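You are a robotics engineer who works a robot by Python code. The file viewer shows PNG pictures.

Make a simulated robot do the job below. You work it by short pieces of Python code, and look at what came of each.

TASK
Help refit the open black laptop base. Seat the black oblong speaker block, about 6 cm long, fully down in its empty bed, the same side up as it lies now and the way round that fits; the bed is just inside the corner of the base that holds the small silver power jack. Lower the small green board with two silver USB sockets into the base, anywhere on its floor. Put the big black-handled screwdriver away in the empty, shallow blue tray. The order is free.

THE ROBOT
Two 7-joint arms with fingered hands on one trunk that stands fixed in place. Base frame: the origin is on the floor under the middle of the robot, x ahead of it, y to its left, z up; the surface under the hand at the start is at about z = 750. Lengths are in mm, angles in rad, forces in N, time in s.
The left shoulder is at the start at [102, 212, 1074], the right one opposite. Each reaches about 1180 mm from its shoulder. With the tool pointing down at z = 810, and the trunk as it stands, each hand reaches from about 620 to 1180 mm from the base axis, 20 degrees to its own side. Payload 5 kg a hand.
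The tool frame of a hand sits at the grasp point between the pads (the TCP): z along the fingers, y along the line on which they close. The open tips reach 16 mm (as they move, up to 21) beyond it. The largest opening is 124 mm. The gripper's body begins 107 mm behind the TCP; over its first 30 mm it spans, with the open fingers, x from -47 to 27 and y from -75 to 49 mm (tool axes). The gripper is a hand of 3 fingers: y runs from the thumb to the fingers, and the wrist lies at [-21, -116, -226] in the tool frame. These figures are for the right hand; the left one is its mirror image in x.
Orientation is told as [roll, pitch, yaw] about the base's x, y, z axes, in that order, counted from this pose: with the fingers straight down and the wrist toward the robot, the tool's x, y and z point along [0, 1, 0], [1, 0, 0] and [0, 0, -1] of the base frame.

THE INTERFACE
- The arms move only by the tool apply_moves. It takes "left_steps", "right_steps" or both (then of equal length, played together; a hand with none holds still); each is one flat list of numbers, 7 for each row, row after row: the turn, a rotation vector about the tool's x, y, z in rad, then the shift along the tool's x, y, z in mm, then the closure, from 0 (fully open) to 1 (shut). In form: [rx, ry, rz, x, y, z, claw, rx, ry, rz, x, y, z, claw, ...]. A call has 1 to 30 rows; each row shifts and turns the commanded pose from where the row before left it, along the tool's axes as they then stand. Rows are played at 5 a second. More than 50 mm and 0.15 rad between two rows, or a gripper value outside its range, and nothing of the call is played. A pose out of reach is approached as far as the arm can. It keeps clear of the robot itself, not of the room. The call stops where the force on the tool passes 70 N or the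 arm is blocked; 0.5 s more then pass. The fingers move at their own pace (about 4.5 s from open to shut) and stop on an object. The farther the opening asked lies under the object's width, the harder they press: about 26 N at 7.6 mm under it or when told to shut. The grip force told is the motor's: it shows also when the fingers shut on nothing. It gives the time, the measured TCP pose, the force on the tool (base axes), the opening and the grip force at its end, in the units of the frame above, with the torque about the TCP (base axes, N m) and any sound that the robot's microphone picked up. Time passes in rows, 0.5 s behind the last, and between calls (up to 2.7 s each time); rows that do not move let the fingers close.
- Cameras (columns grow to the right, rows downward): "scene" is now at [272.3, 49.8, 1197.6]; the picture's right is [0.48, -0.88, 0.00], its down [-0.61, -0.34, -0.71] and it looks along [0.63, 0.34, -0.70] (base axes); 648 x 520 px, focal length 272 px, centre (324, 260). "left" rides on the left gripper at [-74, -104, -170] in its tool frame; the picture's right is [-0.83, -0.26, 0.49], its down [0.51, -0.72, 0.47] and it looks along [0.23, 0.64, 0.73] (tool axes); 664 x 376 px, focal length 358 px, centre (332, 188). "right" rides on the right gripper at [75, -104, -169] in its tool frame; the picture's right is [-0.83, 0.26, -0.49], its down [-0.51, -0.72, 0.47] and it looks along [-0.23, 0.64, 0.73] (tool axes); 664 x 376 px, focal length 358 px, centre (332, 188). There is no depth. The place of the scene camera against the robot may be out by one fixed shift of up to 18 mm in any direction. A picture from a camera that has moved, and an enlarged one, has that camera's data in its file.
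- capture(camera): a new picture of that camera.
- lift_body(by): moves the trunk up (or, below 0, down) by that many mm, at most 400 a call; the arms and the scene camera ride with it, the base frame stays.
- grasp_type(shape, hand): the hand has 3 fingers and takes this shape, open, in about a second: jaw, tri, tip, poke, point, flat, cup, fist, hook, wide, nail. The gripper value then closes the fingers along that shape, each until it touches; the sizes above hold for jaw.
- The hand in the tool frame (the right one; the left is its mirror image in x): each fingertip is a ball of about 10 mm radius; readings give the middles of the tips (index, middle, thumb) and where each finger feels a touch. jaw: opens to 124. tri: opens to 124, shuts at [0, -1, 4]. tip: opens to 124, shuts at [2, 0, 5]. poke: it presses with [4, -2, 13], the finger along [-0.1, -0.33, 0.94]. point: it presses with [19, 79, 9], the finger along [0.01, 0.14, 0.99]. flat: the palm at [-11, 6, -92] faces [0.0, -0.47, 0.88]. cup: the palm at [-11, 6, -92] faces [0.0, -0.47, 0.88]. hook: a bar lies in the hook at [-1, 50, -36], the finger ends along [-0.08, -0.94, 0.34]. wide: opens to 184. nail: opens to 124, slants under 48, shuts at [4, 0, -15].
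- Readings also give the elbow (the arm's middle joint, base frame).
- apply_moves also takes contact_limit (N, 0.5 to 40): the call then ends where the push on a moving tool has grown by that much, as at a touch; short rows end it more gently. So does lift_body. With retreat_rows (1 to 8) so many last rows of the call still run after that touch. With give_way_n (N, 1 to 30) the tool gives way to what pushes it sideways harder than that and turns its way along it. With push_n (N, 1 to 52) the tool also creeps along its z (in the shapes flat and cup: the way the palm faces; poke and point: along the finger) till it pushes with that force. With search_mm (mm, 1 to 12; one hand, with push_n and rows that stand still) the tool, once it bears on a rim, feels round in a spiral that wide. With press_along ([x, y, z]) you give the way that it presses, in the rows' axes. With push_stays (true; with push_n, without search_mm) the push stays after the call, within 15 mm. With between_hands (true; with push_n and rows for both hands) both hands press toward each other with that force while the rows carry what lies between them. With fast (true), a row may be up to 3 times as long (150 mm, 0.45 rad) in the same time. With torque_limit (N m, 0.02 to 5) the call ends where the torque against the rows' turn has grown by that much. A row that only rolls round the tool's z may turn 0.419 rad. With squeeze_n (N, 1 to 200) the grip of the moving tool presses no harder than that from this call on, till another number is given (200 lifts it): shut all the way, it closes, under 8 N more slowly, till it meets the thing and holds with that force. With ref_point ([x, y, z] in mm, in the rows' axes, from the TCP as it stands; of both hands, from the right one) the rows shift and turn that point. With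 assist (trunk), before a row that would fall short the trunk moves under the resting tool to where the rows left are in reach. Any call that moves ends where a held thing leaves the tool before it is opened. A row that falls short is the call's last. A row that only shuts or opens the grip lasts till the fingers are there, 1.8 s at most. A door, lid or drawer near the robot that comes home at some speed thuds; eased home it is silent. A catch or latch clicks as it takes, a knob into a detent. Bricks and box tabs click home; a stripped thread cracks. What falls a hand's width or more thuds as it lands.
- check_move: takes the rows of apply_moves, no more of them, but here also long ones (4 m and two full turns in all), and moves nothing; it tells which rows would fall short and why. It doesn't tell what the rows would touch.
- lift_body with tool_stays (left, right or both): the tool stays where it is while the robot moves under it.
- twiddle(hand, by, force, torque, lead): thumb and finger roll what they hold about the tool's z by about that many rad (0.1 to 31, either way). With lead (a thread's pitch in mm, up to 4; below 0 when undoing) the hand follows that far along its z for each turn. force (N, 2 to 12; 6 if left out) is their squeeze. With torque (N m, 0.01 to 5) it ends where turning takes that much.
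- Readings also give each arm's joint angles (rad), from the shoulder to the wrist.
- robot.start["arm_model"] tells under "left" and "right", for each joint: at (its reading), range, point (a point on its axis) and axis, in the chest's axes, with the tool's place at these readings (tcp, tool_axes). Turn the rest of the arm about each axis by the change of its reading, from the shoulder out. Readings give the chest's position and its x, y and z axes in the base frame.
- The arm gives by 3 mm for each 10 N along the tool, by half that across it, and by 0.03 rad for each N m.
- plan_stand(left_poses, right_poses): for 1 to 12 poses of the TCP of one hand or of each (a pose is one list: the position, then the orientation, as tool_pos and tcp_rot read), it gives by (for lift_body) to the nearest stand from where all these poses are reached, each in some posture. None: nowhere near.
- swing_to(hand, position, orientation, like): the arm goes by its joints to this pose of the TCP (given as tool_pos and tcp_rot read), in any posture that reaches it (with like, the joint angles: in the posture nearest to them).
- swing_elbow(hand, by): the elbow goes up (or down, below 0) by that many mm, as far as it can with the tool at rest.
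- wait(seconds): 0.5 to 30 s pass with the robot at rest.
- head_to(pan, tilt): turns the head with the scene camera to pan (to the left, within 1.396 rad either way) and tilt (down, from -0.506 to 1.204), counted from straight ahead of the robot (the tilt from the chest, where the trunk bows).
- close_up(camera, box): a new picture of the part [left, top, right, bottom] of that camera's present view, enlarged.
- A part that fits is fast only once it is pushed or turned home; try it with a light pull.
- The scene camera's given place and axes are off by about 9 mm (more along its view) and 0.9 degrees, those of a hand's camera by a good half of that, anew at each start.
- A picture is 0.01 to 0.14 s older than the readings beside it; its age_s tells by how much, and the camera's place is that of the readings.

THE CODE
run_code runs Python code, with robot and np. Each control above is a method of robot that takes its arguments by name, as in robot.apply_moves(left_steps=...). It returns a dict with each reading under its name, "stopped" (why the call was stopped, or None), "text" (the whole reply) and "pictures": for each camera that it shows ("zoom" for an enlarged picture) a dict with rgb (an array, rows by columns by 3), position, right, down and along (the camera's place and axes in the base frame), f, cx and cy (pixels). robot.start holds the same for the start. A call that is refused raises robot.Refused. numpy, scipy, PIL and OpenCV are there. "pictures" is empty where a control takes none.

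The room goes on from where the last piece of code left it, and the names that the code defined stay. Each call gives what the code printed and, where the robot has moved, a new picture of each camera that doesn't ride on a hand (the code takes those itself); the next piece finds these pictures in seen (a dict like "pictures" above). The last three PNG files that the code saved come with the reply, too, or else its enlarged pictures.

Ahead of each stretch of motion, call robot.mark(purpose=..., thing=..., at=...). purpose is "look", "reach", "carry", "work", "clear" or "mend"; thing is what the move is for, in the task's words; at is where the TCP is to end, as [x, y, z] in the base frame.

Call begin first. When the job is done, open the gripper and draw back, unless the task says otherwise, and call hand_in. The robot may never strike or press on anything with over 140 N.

Request:
begin()

```text
The code runs in /workdir/runs/start0.
time_s: 0.0
left_tool_pos: [405.6, 531.4, 1026.5]
left_tcp_rot: [-0.001, 0.002, 0.0]
left_ft_force: [1.1, 0.2, -0.2]
left_torque: [0.0, 0.01, 0.0]
left_width: 123.7
left_gripper_force: 0.0
left_shape: jaw
left_fingertips: [[-8.8, 71.6, 4.3], [15.4, 71.4, 4.4], [0.9, -72.1, 2.0]]
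left_joint angles: [0.208, 1.112, 1.318, 2.337, 1.55, -1.854, 0.332]
left_elbow: [34.8, 656.3, 907.1]
right_tool_pos: [852.3, 21.6, 977.2]
right_tcp_rot: [0.001, 0.001, -0.001]
right_ft_force: [-1.1, -0.3, 0.0]
right_torque: [-0.03, 0.02, -0.01]
right_width: 124.0
right_gripper_force: 0.0
right_shape: jaw
right_fingertips: [[7.9, 71.0, 4.4], [-15.8, 71.3, 5.0], [-0.2, -72.2, 2.0]]
right_joint angles: [1.693, 0.014, -0.475, 1.637, 0.211, -1.988, 0.524]
right_elbow: [532.8, -204.5, 863.7]
trunk travel left (down, up): [-263.0, 301.0]
chest position: [84.8, -0.4, 1087.8]
chest axes: [[0.8012, -0.0002, -0.5984], [0.0002, 1.0, 0.0], [0.5984, -0.0001, 0.8012]]
head pan, tilt: [0.503, 0.777]
at 0 s; pictures: scene
```

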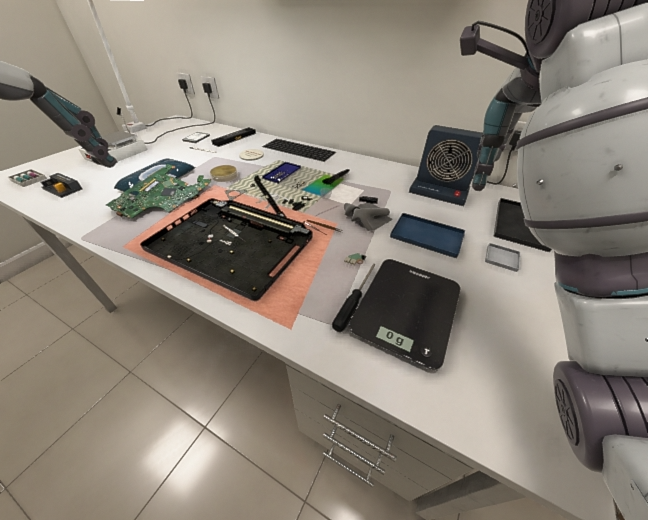

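```python
import json
print(robot.start.keys())
print(robot.start['text'])
print(robot.start['arm_model'])
p=robot.start['pictures']['scene']
print({k:v for k,v in p.items() if k!='rgb'})
a=robot.close_up(camera='scene',box=[130,170,330,310])
print(a['text'])
b=robot.close_up(camera='scene',box=[300,170,480,340])
c=robot.close_up(camera='scene',box=[180,110,400,240])
```

```text
dict_keys(['stopped', 'text', 'time_s', 'left_tool_pos', 'left_tcp_rot', 'left_ft_force', 'left_torque', 'left_width', 'left_gripper_force', 'left_shape', 'left_fingertips', 'left_joint angles', 'left_elbow', 'right_tool_pos', 'right_tcp_rot', 'right_ft_force', 'right_torque', 'right_width', 'right_gripper_force', 'right_shape', 'right_fingertips', 'right_joint angles', 'right_elbow', 'trunk travel left (down, up)', 'chest position', 'chest axes', 'head pan, tilt', 'pictures', 'arm_model'])
time_s: 0.0
left_tool_pos: [405.6, 531.4, 1026.5]
left_tcp_rot: [-0.001, 0.002, 0.0]
left_ft_force: [1.1, 0.2, -0.2]
left_torque: [0.0, 0.01, 0.0]
left_width: 123.7
left_gripper_force: 0.0
left_shape: jaw
left_fingertips: [[-8.8, 71.6, 4.3], [15.4, 71.4, 4.4], [0.9, -72.1, 2.0]]
left_joint angles: [0.208, 1.112, 1.318, 2.337, 1.55, -1.854, 0.332]
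left_elbow: [34.8, 656.3, 907.1]
right_tool_pos: [852.3, 21.6, 977.2]
right_tcp_rot: [0.001, 0.001, -0.001]
right_ft_force: [-1.1, -0.3, 0.0]
right_torque: [-0.03, 0.02, -0.01]
right_width: 124.0
right_gripper_force: 0.0
right_shape: jaw
right_fingertips: [[7.9, 71.0, 4.4], [-15.8, 71.3, 5.0], [-0.2, -72.2, 2.0]]
right_joint angles: [1.693, 0.014, -0.475, 1.637, 0.211, -1.988, 0.524]
right_elbow: [532.8, -204.5, 863.7]
trunk travel left (down, up): [-263.0, 301.0]
chest position: [84.8, -0.4, 1087.8]
chest axes: [[0.8012, -0.0002, -0.5984], [0.0002, 1.0, 0.0], [0.5984, -0.0001, 0.8012]]
head pan, tilt: [0.503, 0.777]
{'left': {'at': [0.20682, 1.11143, 1.31685, 2.33717, 1.54933, -1.85424, 0.33144], 'range': [[-1.15192, 2.96706], [-0.40143, 2.56563], [-2.56563, 2.56563], [0.03491, 2.51327], [-2.86234, 2.86234], [-2.00713, 2.00713], [-3.00197, 3.00197]], 'point': [[20.0, 127.9, 0.0], [20.0, 211.7, 0.0], [33.1, 340.4, -62.3], [66.0, 655.9, -175.2], [68.0, 645.7, -29.8], [63.6, 551.8, 255.4], [116.4, 551.8, 240.0]], 'axis': [[0.0, -1.0, 0.0], [0.9787, 0.0, 0.2054], [-0.0911, -0.8963, 0.4339], [0.9935, -0.1114, -0.0215], [0.0145, 0.3125, -0.9498], [-0.0912, -0.9455, -0.3125], [-0.9601, 0.0001, 0.2798]], 'slides': [False, False, False, False, False, False, False], 'tcp': [291.3, 530.5, 144.0], 'tool_axes': [[0.0002, 1.0, 0.0001], [0.8012, -0.0002, 0.5984], [0.5984, 0.0, -0.8012]]}, 'right': {'at': [1.69332, 0.01396, -0.4749, 1.63729, 0.21118, -1.98845, 0.5236], 'range': [[-1.15192, 2.96706], [-0.40143, 2.56563], [-2.56563, 2.56563], [0.03491, 2.51327], [-2.86234, 2.86234], [-2.00713, 2.00713], [-3.00197, 3.00197]], 'point': [[20.0, -128.0, 0.0], [20.0, -211.7, 0.0], [162.4, -213.7, 17.5], [491.1, -202.0, 90.2], [502.6, -136.8, 220.1], [452.2, 0.5, 482.4], [505.0, 0.5, 467.0]],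 'axis': [[0.0, -1.0, 0.0], [0.1223, 0.0, -0.9925], [0.9924, -0.0139, 0.1222], [-0.0682, -0.8892, 0.4524], [-0.1681, 0.4572, 0.8733], [0.1395, -0.866, 0.4802], [0.9602, -0.0003, -0.2794]], 'slides': [False, False, False, False, False, False, False], 'tcp': [679.9, 21.8, 371.0], 'tool_axes': [[0.0002, 1.0, -0.0001], [0.801, -0.0001, 0.5986], [0.5986, -0.0003, -0.801]]}}
{'position': array([ 272.3,   49.8, 1197.6]), 'right': array([ 0.4811, -0.8767,  0.    ]), 'down': array([-0.6142, -0.3371, -0.7136]), 'along': array([ 0.6256,  0.3433, -0.7006]), 'f': 272.3, 'cx': 324.0, 'cy': 260.0, 'age_s': 0.039}
3.24 times; it has an f, cx and cy of its own
at 0 s; pictures: 002_zoom.png, 003_zoom.png, 004_zoom.png
```

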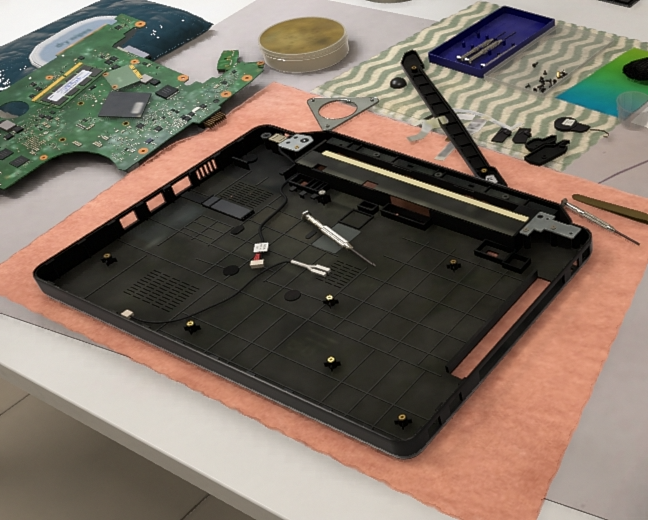

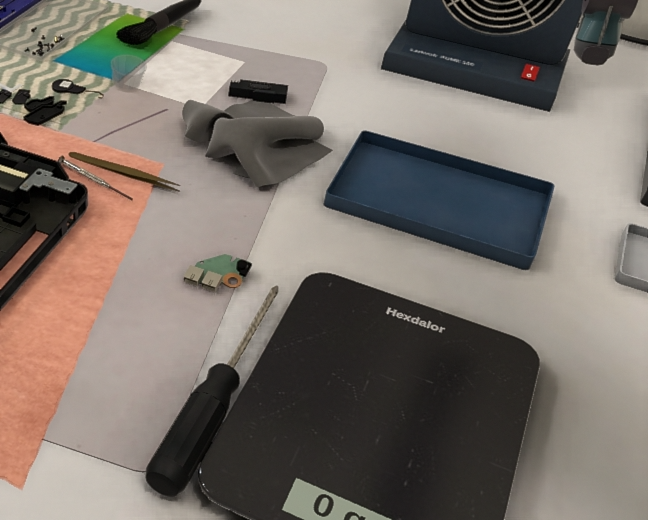

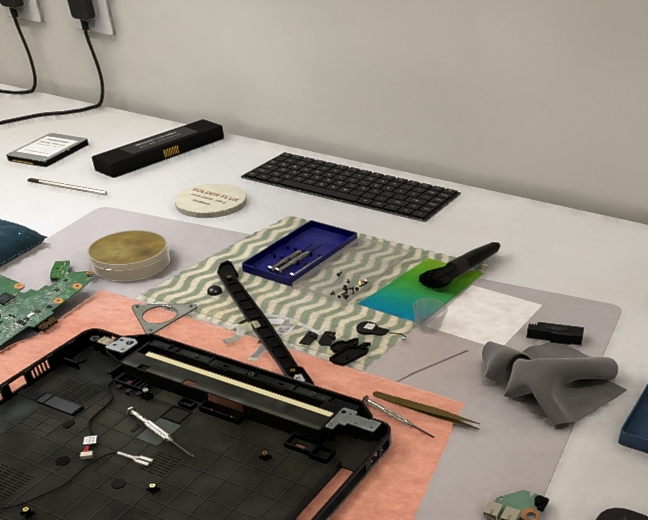

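```python
from PIL import Image
import cv2
def zoom(cam,box,name=None,scale=1,gamma=1.0):
    r=robot.close_up(camera=cam,box=box)
    p=r['pictures']['zoom']
    if name: save(p,name,scale,gamma)
    return p
def save(p,name,scale=1,gamma=1.0):
    im=p['rgb'] if isinstance(p,dict) else p
    im=np.asarray(im).astype(np.float32)/255
    im=(np.clip(im,0,1)**gamma*255).astype(np.uint8)
    if scale!=1: im=cv2.resize(im,None,fx=scale,fy=scale,interpolation=cv2.INTER_CUBIC)
    Image.fromarray(im).save(name)
def ray(p,u,v):
    d=np.array(p['along'])+np.array(p['right'])*(u-p['cx'])/p['f']+np.array(p['down'])*(v-p['cy'])/p['f']
    return np.array(p['position'],float),d/np.linalg.norm(d)
def onz(p,u,v,z):
    o,d=ray(p,u,v); return o+d*(z-o[2])/d[2]
def proj(p,X):
    d=np.array(X,float)-np.array(p['position'])
    z=d@np.array(p['along'])
    return np.array([p['cx']+p['f']*(d@np.array(p['right']))/z,p['cy']+p['f']*(d@np.array(p['down']))/z])
np.set_printoptions(precision=3,suppress=True)
s_spk=zoom('scene',[348,184,388,216],'a.png',1.5,0.6)
s_cl=zoom('scene',[190,190,260,246],'b.png',1.5,0.6)
s_cr=zoom('scene',[260,210,320,258],'c.png',1.5,0.6)
for p in (s_spk,s_cl,s_cr): print(p['rgb'].shape,p['f'],p['cx'],p['cy'])
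```

```text
(520, 648, 3) 4356.8 -380.0 1220.0
(520, 648, 3) 2520.7 1240.5 648.8
(520, 648, 3) 2940.8 691.2 540.8
at 0 s; pictures: a.png, b.png, c.png
```

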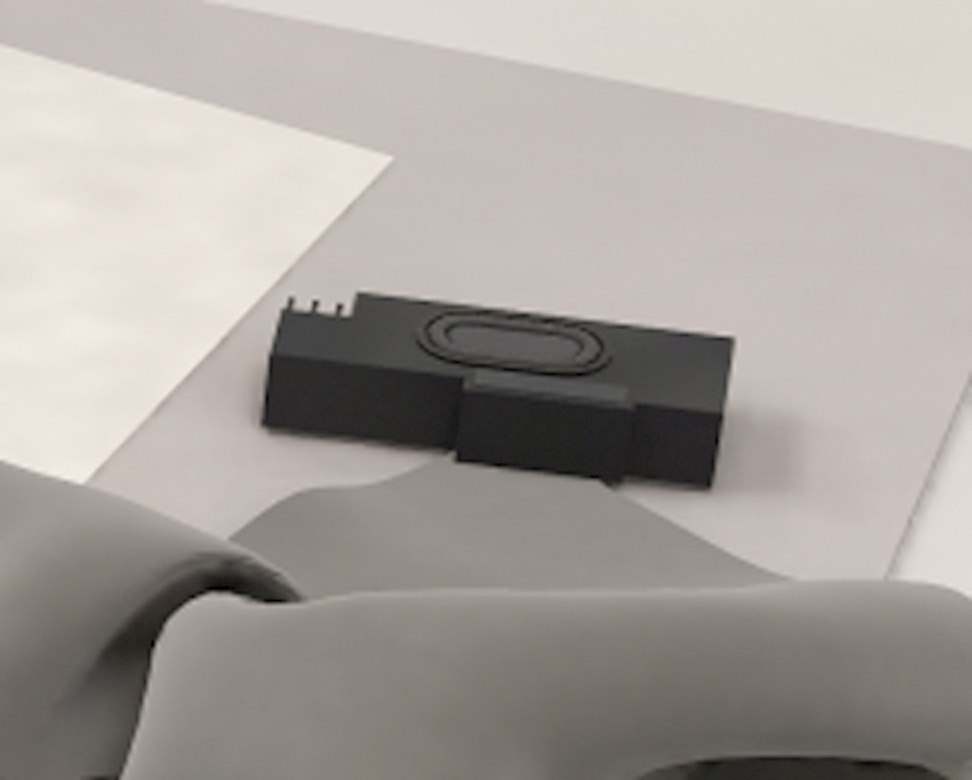

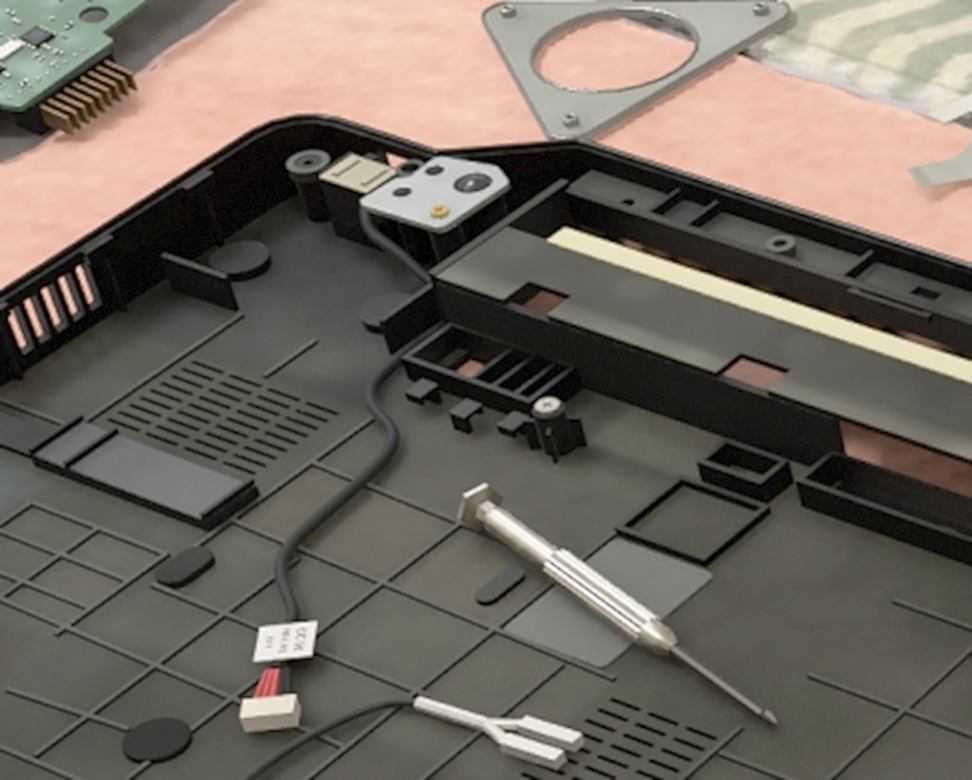

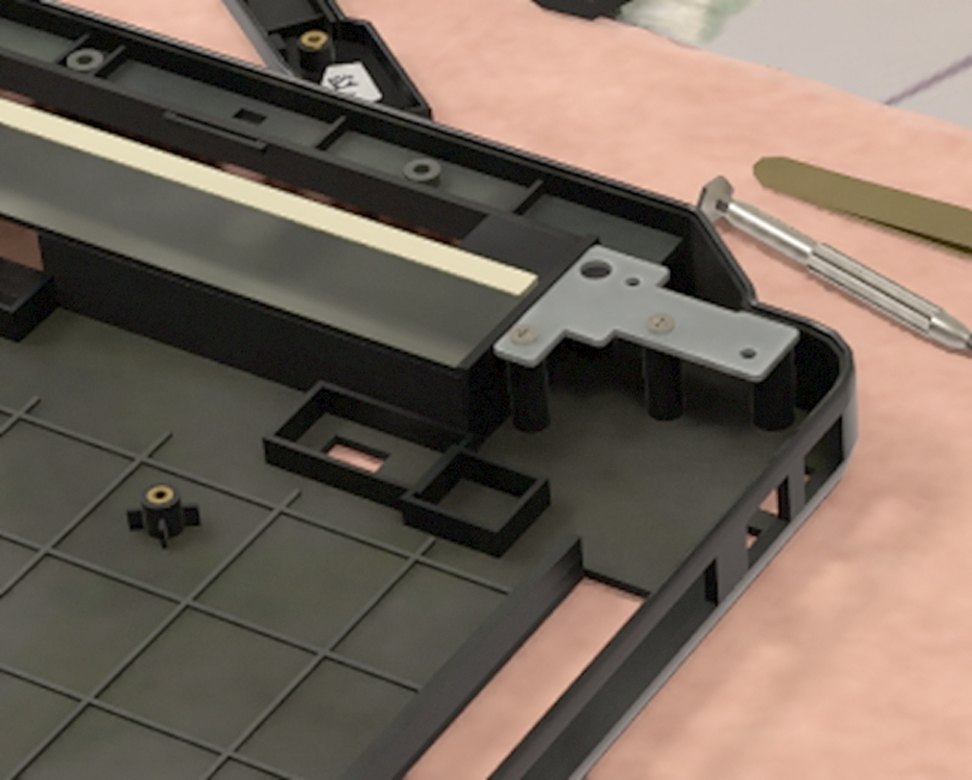

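```python
s_bed=zoom('scene',[197,195,231,222],'a.png',1.5,0.5)
L0=robot.capture(camera='left')['pictures']['left']; save(L0,'b.png',1.5)
R0=robot.capture(camera='right')['pictures']['right']; save(R0,'c.png',1.5)
S0=robot.start['pictures']['scene']
for n,uv in dict(spk=(371,198),bed=(214,211),board=(359,260),sd=(348,311),tray=(427,236),c1=(141,247),c2=(256,300),c3=(312,238),c4=(211,203)).items():
    print(n,onz(S0,*uv,752))
```

```text
spk [974.904 272.329 752.   ]
bed [694.216 640.195 752.   ]
board [709.529 196.476 752.   ]
sd [567.657 158.171 752.   ]
tray [874.429  78.723 752.   ]
c1 [493.985 683.961 752.   ]
c2 [502.027 333.458 752.   ]
c3 [725.576 333.38  752.   ]
c4 [720.565 678.464 752.   ]
at 0 s; pictures: a.png, b.png, c.png
```

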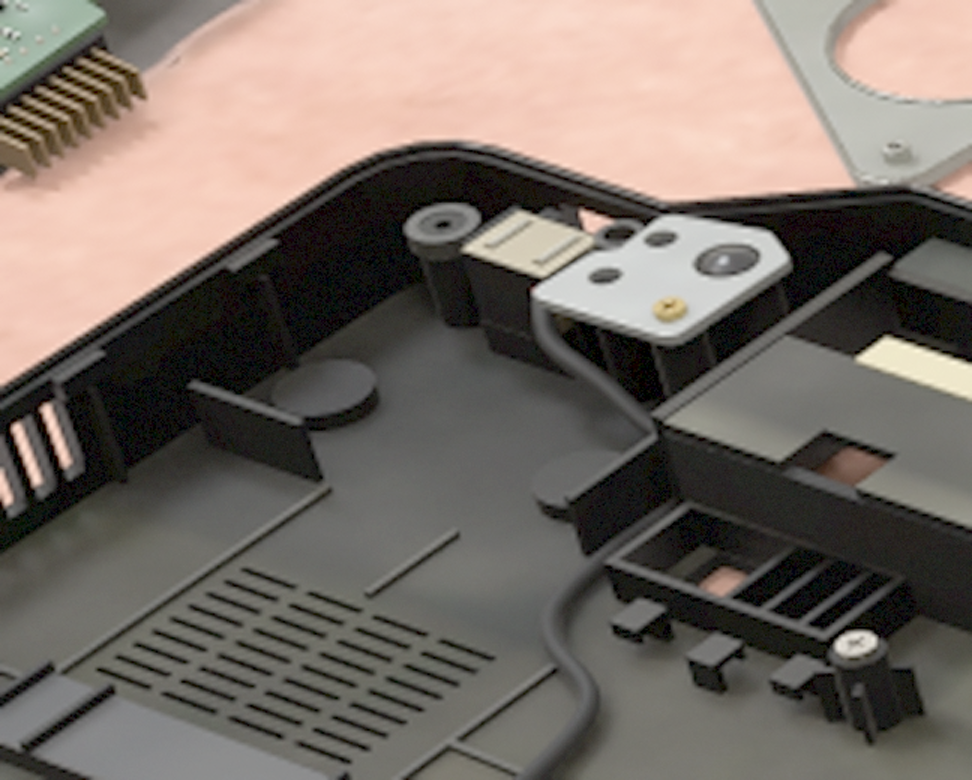

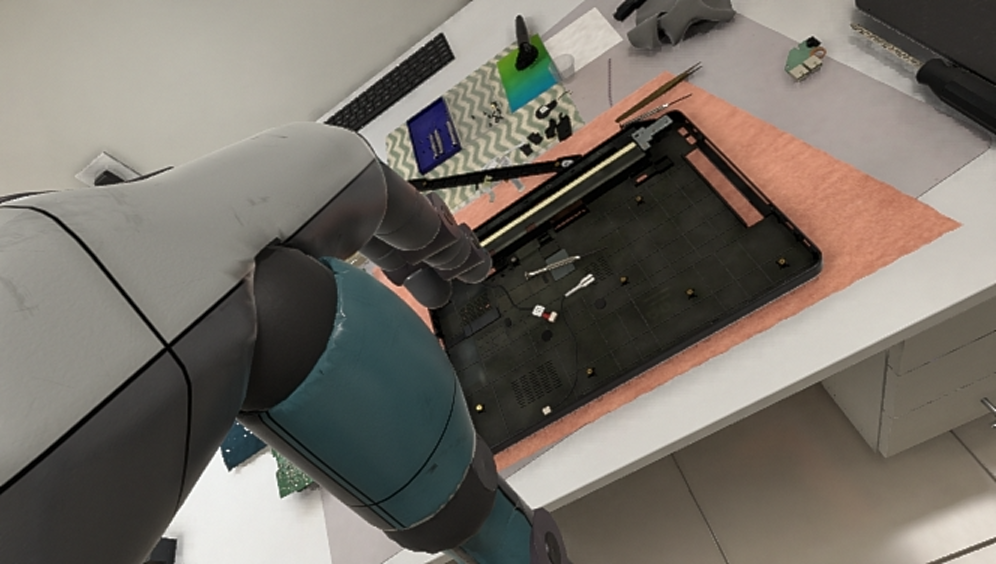

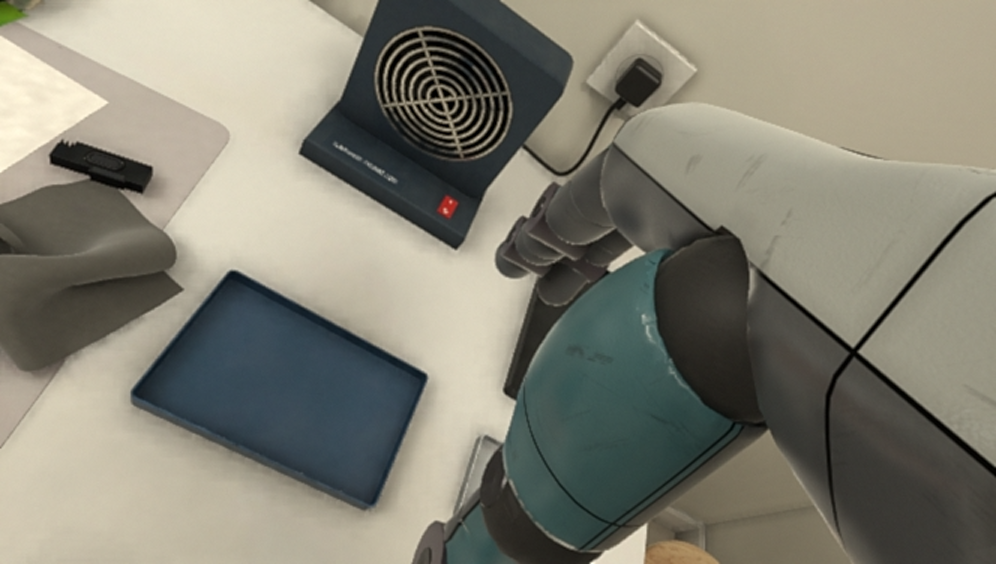

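```python
r_spk=zoom('right',[20,80,120,140],'a.png',1.5,0.5)
s_brd=zoom('scene',[340,246,372,272],'b.png',1.5,0.8)
l_brd=zoom('left',[505,15,575,60],'c.png',1.5,0.8)
for p in (r_spk,s_brd,l_brd): print(p['rgb'].shape,p['f'],p['cx'],p['cy'],p['position'])
```

```text
(376, 664, 3) 2244.0 1973.9 676.8 [ 748.2   95.7 1145.9]
(520, 648, 3) 4356.8 -188.0 276.0 [ 272.3   49.8 1197.6]
(376, 664, 3) 2992.0 -1406.0 1445.5 [ 301.   457.3 1196.8]
at 0 s; pictures: a.png, b.png, c.png
```

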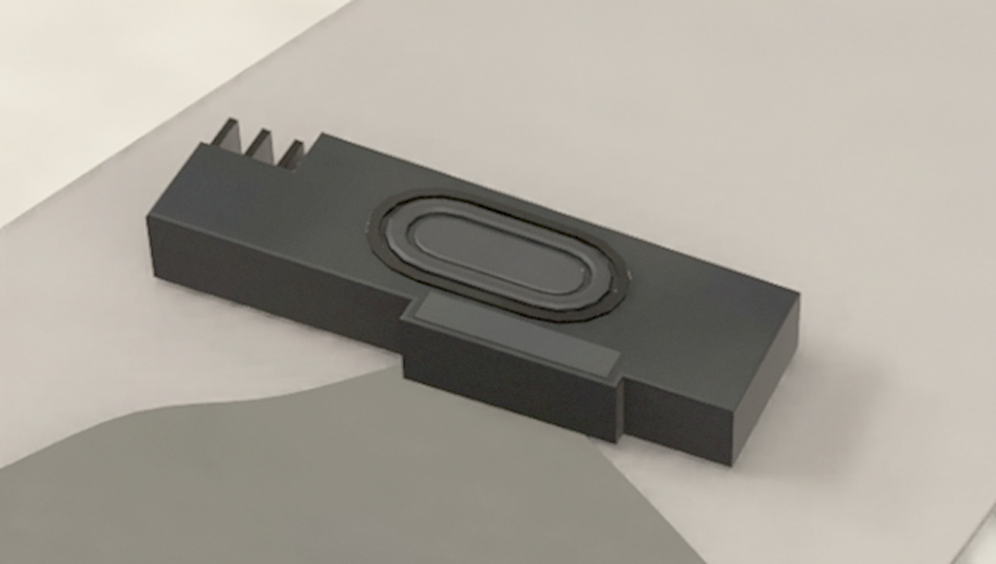

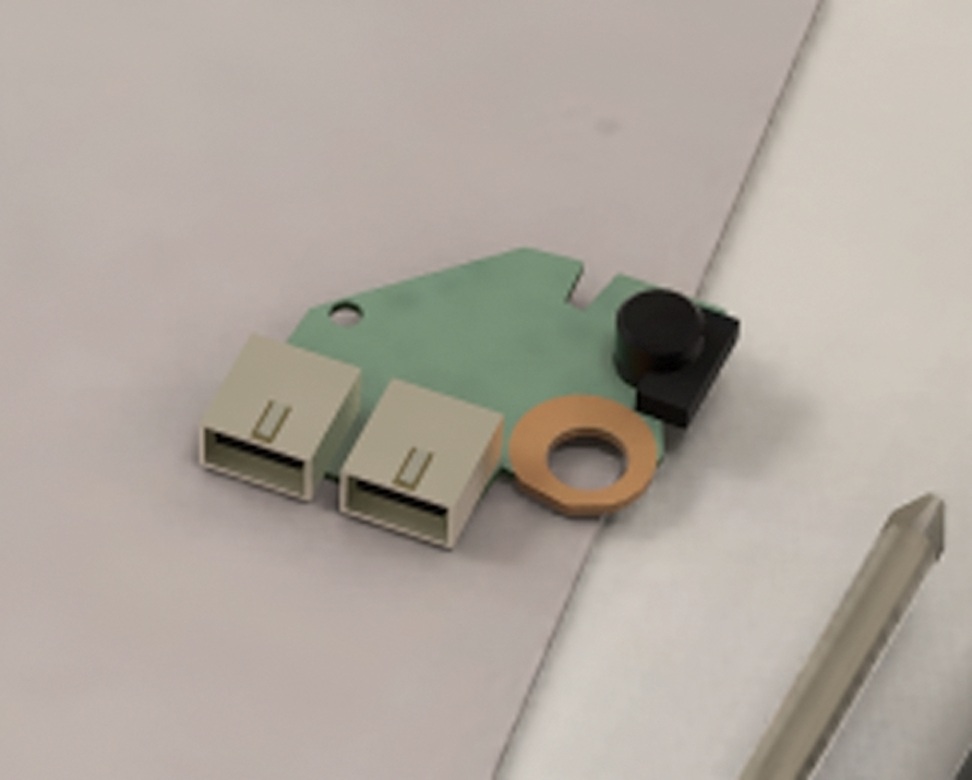

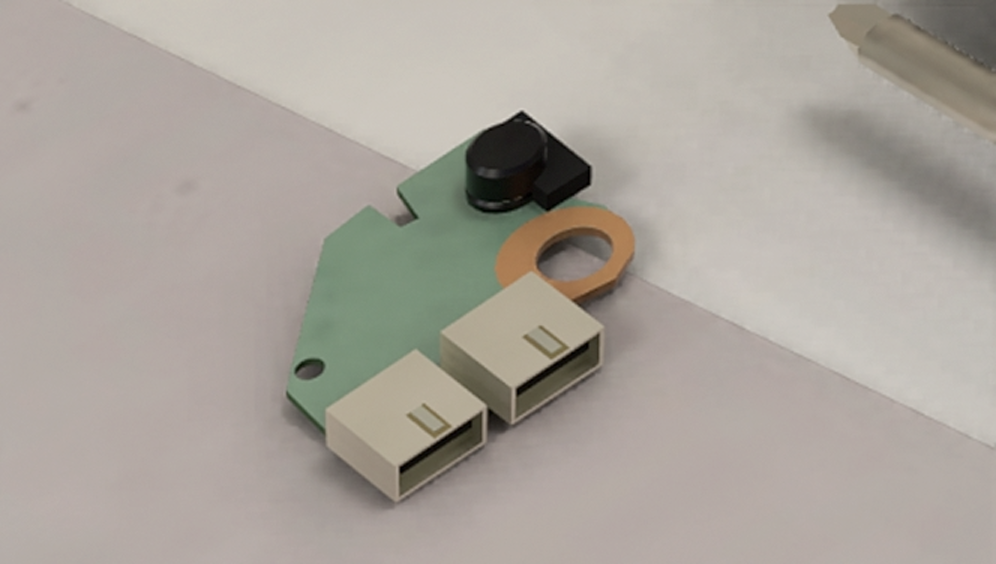

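```python
s_sd=zoom('scene',[310,255,410,335],'a.png',1.5,0.6)
l_sd=zoom('left',[554,0,664,100],'b.png',1.5,0.6)
s_tray=zoom('scene',[384,200,474,272],'c.png',1.5,0.7)
for p in (s_sd,l_sd,s_tray): print(p['rgb'].shape,p['f'],p['cx'],p['cy'],p['position'])
```

```text
(520, 648, 3) 1764.5 90.7 33.2 [ 272.3   49.8 1197.6]
(376, 664, 3) 1346.4 -584.3 706.9 [ 301.   457.3 1196.8]
(520, 648, 3) 1960.5 -432.0 432.8 [ 272.3   49.8 1197.6]
at 0 s; pictures: a.png, b.png, c.png
```

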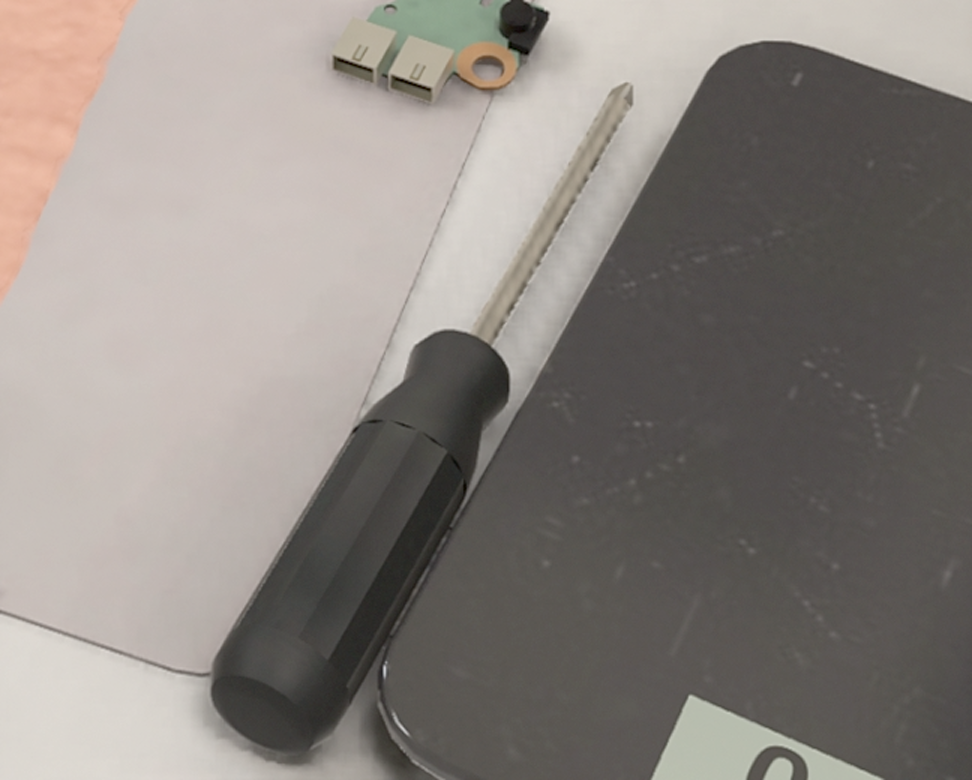

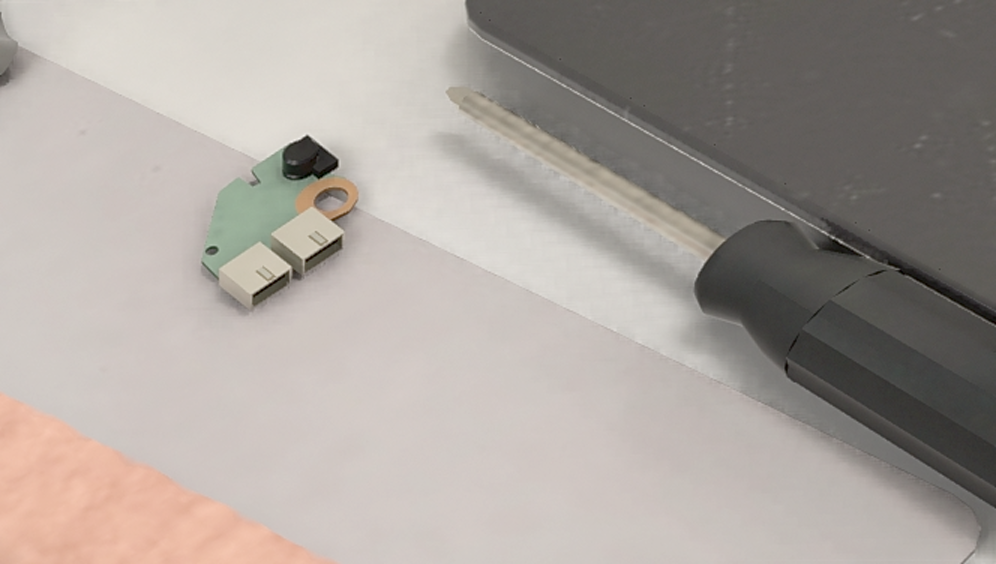

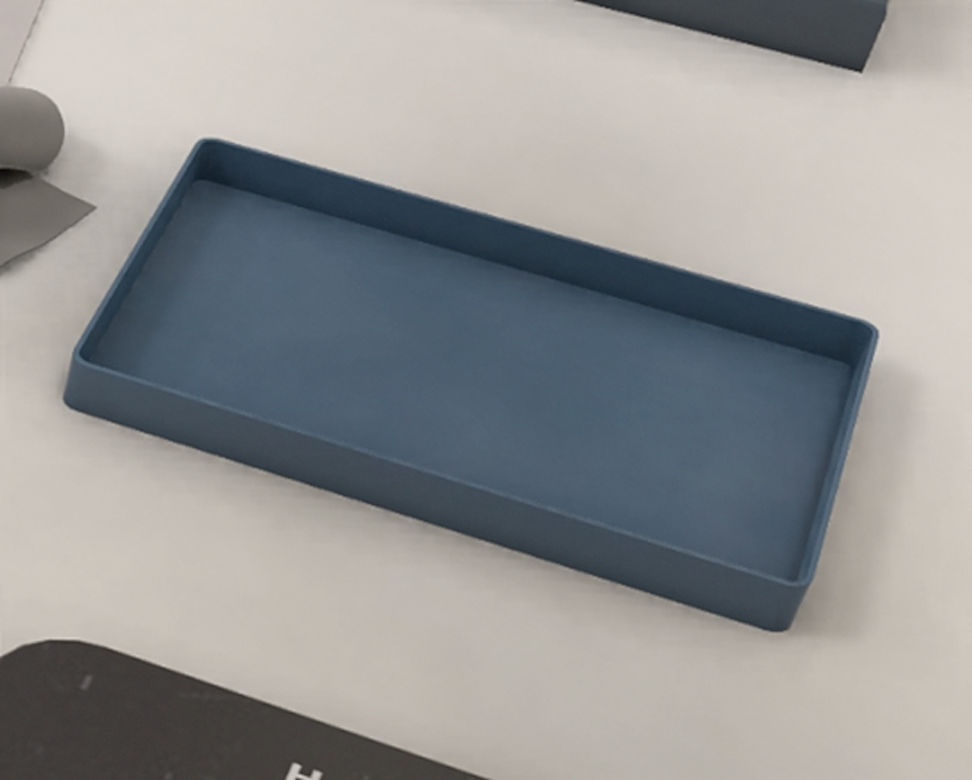

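```python
def tri(*obs):
    A=np.zeros((3,3));b=np.zeros(3);rs=[]
    for p,u,v in obs:
        o,d=ray(p,u,v);M=np.eye(3)-np.outer(d,d);A+=M;b+=M@o;rs.append((o,d,M))
    X=np.linalg.solve(A,b)
    return X,[round(float(np.linalg.norm(M@(X-o))),2) for o,d,M in rs]
def P(p,u,v,s=1.5): return (p,u/s,v/s)
print('speaker')
for a,b in [((733,338),(800,293)),((723,413),(733,411)),((711,487),(731,465)),((271,354),(147,216)),((263,425),(155,276)),((358,293),(323,133))]:
    print(tri(P(s_spk,*a),P(r_spk,*b)))
print('board')
for a,b in [((345,313),(309,368)),((200,427),(397,466)),((451,511),(603,326)),((450,549),(601,365)),((739,319),(522,111)),((607,125),(186,186)),((934,493),(829,15))]:
    print(tri(P(s_brd,*a),P(l_brd,*b)))
r_tray=zoom('right',[60,170,360,345],'a.png',1.5,0.7)
l_base=zoom('left',[280,60,600,300],'b.png',1.5,0.6)
s_base=zoom('scene',[135,180,320,310],'c.png',1.5,0.6)
```

```text
speaker
(array([1021.8  ,  268.762,  732.139]), [5.89, 5.89])
(array([1000.032,  262.365,  734.553]), [5.93, 5.93])
(array([999.843, 262.37 , 723.362]), [5.95, 5.95])
(array([981.911, 319.011, 737.61 ]), [6.74, 6.74])
(array([981.523, 318.997, 726.964]), [6.73, 6.73])
(array([1005.046,  316.272,  735.22 ]), [6.78, 6.78])
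board
(array([730.841, 225.401, 745.255]), [8.29, 8.29])
(array([705.961, 229.827, 748.47 ]), [8.38, 8.38])
(array([707.617, 203.315, 748.246]), [8.52, 8.52])
(array([708.552, 203.334, 741.861]), [8.37, 8.37])
(array([745.02 , 188.747, 749.182]), [8.13, 8.13])
(array([774.27 , 214.869, 741.354]), [8.31, 8.31])
(array([728.561, 161.849, 751.666]), [7.99, 7.99])
at 0 s; pictures: a.png, b.png, c.png
```

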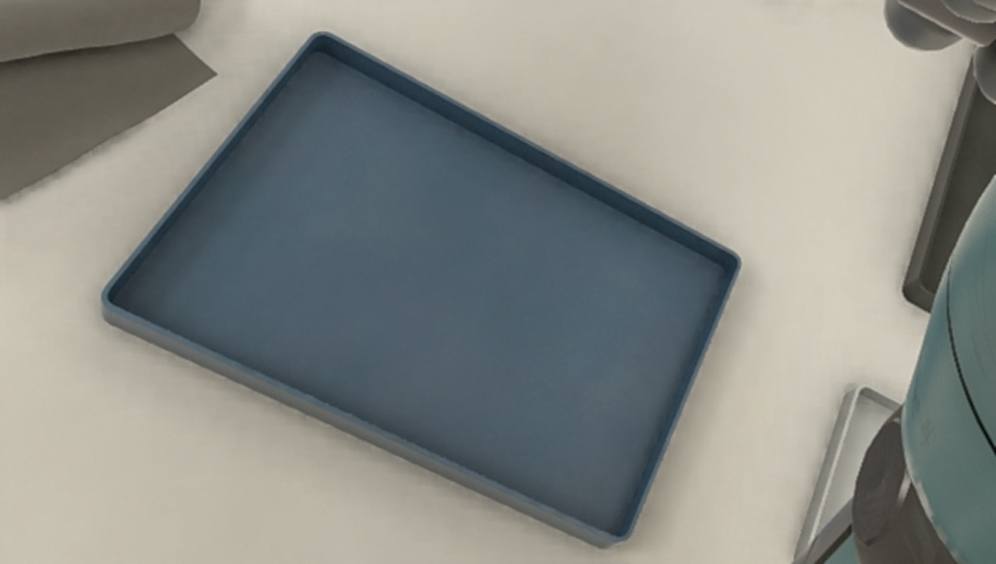

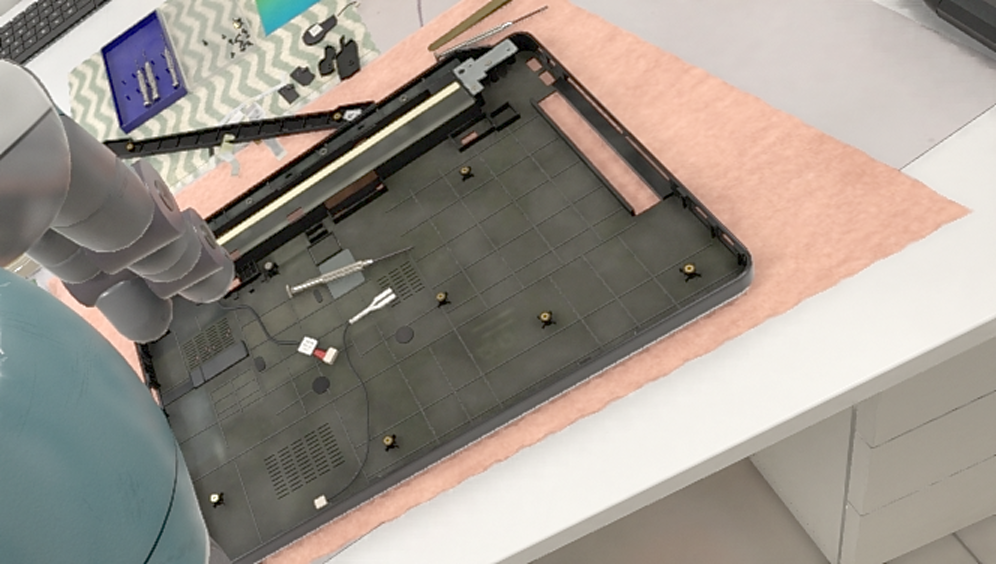

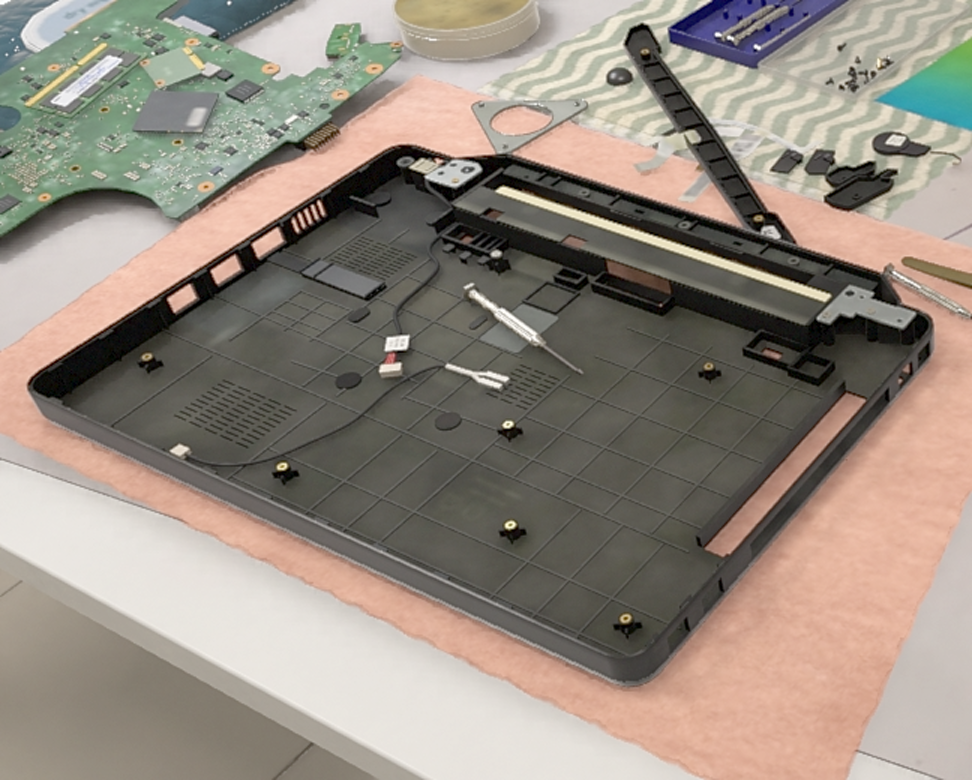

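```python
from scipy.spatial.transform import Rotation as Rot
from scipy.optimize import least_squares
CAL={'scene':np.zeros(6),'left':np.zeros(6),'right':np.zeros(6)}
for p in (S0,s_spk,s_cl,s_cr,s_bed,s_brd,s_sd,s_tray,s_base): p['cam']='scene'
for p in (L0,l_brd,l_sd,l_base): p['cam']='left'
for p in (R0,r_spk,r_tray): p['cam']='right'
def zoom(cam,box,name=None,scale=1.5,gamma=1.0):
    r=robot.close_up(camera=cam,box=[float(x) for x in box])
    p=r['pictures']['zoom']; p['cam']=cam
    if name: save(p,name,scale,gamma)
    return p
def cap(cam,name=None,scale=1.5,gamma=1.0):
    p=robot.capture(camera=cam)['pictures'][cam]; p['cam']=cam
    if name: save(p,name,scale,gamma)
    return p
def cor(p,cal=None):
    c=(cal or CAL)[p['cam']]
    R=np.array([p['right'],p['down'],p['along']],float).T
    U,_,Vt=np.linalg.svd(R);R=U@Vt
    R2=R@Rot.from_rotvec(c[:3]).as_matrix()
    return dict(position=np.array(p['position'])+R@c[3:],right=R2[:,0],down=R2[:,1],along=R2[:,2],f=p['f'],cx=p['cx'],cy=p['cy'])
OBS={}; ZP={}
def add(n,*obs):
    OBS.setdefault(n,[]).extend([(p,u/1.5,v/1.5) for p,u,v in obs])
for i,(a,b) in enumerate([((733,338),(800,293)),((723,413),(733,411)),((711,487),(731,465)),((271,354),(147,216)),((263,425),(155,276)),((358,293),(323,133))]):
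    add('spk%d'%i,(s_spk,*a),(r_spk,*b))
for i,(a,b) in enumerate([((345,313),(309,368)),((200,427),(397,466)),((451,511),(603,326)),((450,549),(601,365)),((739,319),(522,111)),((607,125),(186,186)),((934,493),(829,15))]):
    add('brd%d'%i,(s_brd,*a),(l_brd,*b))
for i,(a,b) in enumerate([((147,357),(215,498)),((283,467),(389,441)),((508,424),(442,297)),((511,526),(546,317)),((627,619),(690,269)),((709,367),(466,171)),((496,254),(269,266)),((581,373),(414,247)),((448,421),(404,335)),((348,380),(320,385))]):
    add('base%d'%i,(s_base,*a),(l_base,*b))
for i,(a,b) in enumerate([((205,139),(319,32)),((877,328),(741,260)),((806,586),(626,542)),((74,357),(102,298)),((96,208),(217,74))]):
    add('tray%d'%i,(s_tray,*a),(r_tray,*b))
add('paper',(s_spk,393,156),(R0,108,102),(L0,623,40))
ZP={'spk2':(750.7,1),'spk4':(750.7,1),'brd5':(750.7,1),'paper':(751,1)}
def bundle(verbose=True,sig=1.5):
    names=list(OBS); cams=['scene','left','right']
    X0=[tri(*[(cor(p),u,v) for p,u,v in OBS[n]])[0] for n in names]
    x0=np.concatenate([CAL[c] for c in cams]+X0)
    def res(x,det=False):
        cal={c:x[6*i:6*i+6] for i,c in enumerate(cams)}
        r=[];cache={};D={}
        for c in cams:
            k=1 if c=='scene' else 0.6
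            r+=list(cal[c][:3]/(0.01*k))+list(cal[c][3:]/(np.array([6,6,9])*k))
        for i,n in enumerate(names):
            X=x[18+3*i:21+3*i];D[n]=[]
            for p,u,v in OBS[n]:
                if id(p) not in cache: cache[id(p)]=cor(p,cal)
                e=proj(cache[id(p)],X)-[u,v]
                s=np.hypot(sig,p['f']*0.0007)
                r+=list(e/s);D[n].append(round(float(np.linalg.norm(e)/p['f']*np.linalg.norm(X-p['position'])),2))
            if n in ZP: r.append((X[2]-ZP[n][0])/ZP[n][1])
        return D if det else np.array(r)
    s=least_squares(res,x0,loss='soft_l1',x_scale='jac')
    for i,c in enumerate(cams): CAL[c]=s.x[6*i:6*i+6]
    PT={n:s.x[18+3*i:21+3*i] for i,n in enumerate(names)}
    D=res(s.x,True)
    sd=np.sqrt(np.diag(np.linalg.inv(s.jac.T@s.jac)))
    if verbose:
        for i,c in enumerate(cams): print(c,np.degrees(CAL[c][:3]),CAL[c][3:],'+-',sd[6*i+3:6*i+6].round(1))
        for i,n in enumerate(names): print(n,PT[n].round(1),D[n],sd[18+3*i:21+3*i].round(1))
    return PT
PT=bundle()
```

```text
scene [ 0.267  0.05  -0.01 ] [  1.43  -12.76    3.995] +- [4.4 6.4 5.5]
left [ 0.036 -0.118  0.091] [-0.041  1.893 -2.285] +- [3.3 3.4 4.7]
right [-0.118  0.07  -0.133] [0.146 1.377 3.77 ] +- [3.2 3.5 3.5]
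spk0 [1002.9  258.7  759.6] [0.26, 0.09] [5.3 3.9 1.7]
spk1 [983.  253.  761.4] [0.04, 0.02] [5.1 3.8 1.6]
spk2 [982.9 253.1 750.7] [0.05, 0.02] [5.1 3.8 0.9]
spk3 [968.4 308.  761.5] [0.01, 0.0] [5.1 4.  1.6]
spk4 [968.2 308.2 751. ] [0.22, 0.06] [5.  4.  0.9]
spk5 [989.5 305.  760.1] [0.11, 0.04] [5.3 4.  1.6]
brd0 [731.8 228.  754.3] [0.05, 0.05] [4.2 3.5 1.5]
brd1 [707.2 232.4 757.4] [0.11, 0.11] [4.2 3.4 1.6]
brd2 [708.7 206.2 757.4] [0.26, 0.26] [4.2 3.4 1.6]
brd3 [709.6 206.2 751.1] [0.07, 0.07] [4.2 3.4 1.5]
brd4 [745.5 191.7 758.5] [0.1, 0.1] [4.3 3.4 1.5]
brd5 [774.8 217.5 750.7] [0.14, 0.13] [4.3 3.5 1. ]
brd6 [728.9 165.1 761.1] [0.27, 0.29] [4.3 3.4 1.6]
base0 [548.8 655.2 770.1] [0.22, 0.3] [5.7 5.8 7.7]
base1 [527.8 541.6 768.3] [0.06, 0.08] [4.8 4.  6.1]
base2 [596.7 475.7 767.2] [0.33, 0.51] [4.7 3.7 4.8]
base3 [550.1 431.8 765.9] [0.05, 0.07] [4.4 3.5 4.5]
base4 [534.3 357.3 764.6] [0.12, 0.2] [4.1 3.5 3.7]
base5 [674.8 422.2 764.9] [0.25, 0.42] [4.8 3.7 3.8]
base6 [690.  567.8 770.5] [0.08, 0.12] [5.7 4.5 5.3]
base7 [644.8 475.5 761.9] [0.1, 0.15] [4.9 3.8 4.5]
base8 [589.8 507.3 761.2] [0.09, 0.14] [4.9 3.8 5.2]
base9 [587.7 568.2 762.4] [0.14, 0.2] [5.3 4.3 6.1]
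tray0 [956.5 168.2 763. ] [0.07, 0.07] [5.2 3.7 2.3]
tray1 [956.6   1.4 763.1] [0.06, 0.09] [5.6 3.9 3.6]
tray2 [849.9   1.3 765. ] [0.07, 0.1] [4.8 3.7 3.5]
tray3 [850.3 168.  764.5] [0.09, 0.09] [4.6 3.5 2.6]
tray4 [932.2 187.2 749.7] [0.07, 0.07] [5.  3.7 2.3]
paper [1038.8  319.6  750.8] [0.04, 1.54, 67.53] [5.8 4.2 1. ]
at 0 s; pictures: none, as the robot has not moved
```

```python
OBS['paper']=OBS['paper'][:2]
l_far=zoom('left',[370,0,500,74],'a.png',1.5,0.7)
s_far=zoom('scene',[310,170,400,242],'b.png',1.5,0.7)
r_far=zoom('right',[0,0,300,170],'c.png',1.5,0.7)
c=cor(s_sd)
def Z(p,u,v,z,s=1.5): return onz(cor(p),u/s,v/s,z)
for n,uv in dict(tip=(627,83),neck=(484,338),butt=(258,710),hl=(355,432),hr=(466,492),hl2=(228,636),hr2=(350,697)).items():
    print(n,Z(s_sd,*uv,762),Z(s_sd,*uv,764))
for n,uv in dict(tip=(446,93),neck=(715,247)).items():
    print(n,Z(l_sd,*uv,762),Z(l_sd,*uv,764))
for z in (765,770,775):
    print(z,'scale edge scene',Z(s_sd,705,75,z),Z(s_sd,392,640,z),'left',Z(l_sd,480,25,z),Z(l_sd,990,310,z))
```

```text
tip [727.879 165.126 762.   ] [725.867 164.624 764.   ]
neck [639.881 163.815 762.   ] [638.268 163.319 764.   ]
butt [534.813 165.18  762.   ] [533.675 164.677 764.   ]
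hl [603.62  177.336 762.   ] [602.17  176.778 764.   ]
hr [600.671 150.882 762.   ] [599.234 150.445 764.   ]
hl2 [546.707 177.752 762.   ] [545.515 177.193 764.   ]
hr2 [545.818 151.027 762.   ] [544.63  150.589 764.   ]
tip [727.195 166.124 762.   ] [725.225 167.463 764.   ]
neck [638.117 164.592 762.   ] [636.556 165.938 764.   ]
765 scale edge scene [736.219 149.235 765.   ] [559.382 148.678 765.   ] left [738.602 149.067 765.   ] [583.514 148.805 765.   ]
770 scale edge scene [731.059 148.152 770.   ] [556.238 147.602 770.   ] left [733.512 152.635 770.   ] [580.216 152.376 770.   ]
775 scale edge scene [725.9  147.07 775.  ] [553.093 146.526 775.   ] left [728.421 156.203 775.   ] [576.918 155.947 775.   ]
at 0 s; pictures: a.png, b.png, c.png
```

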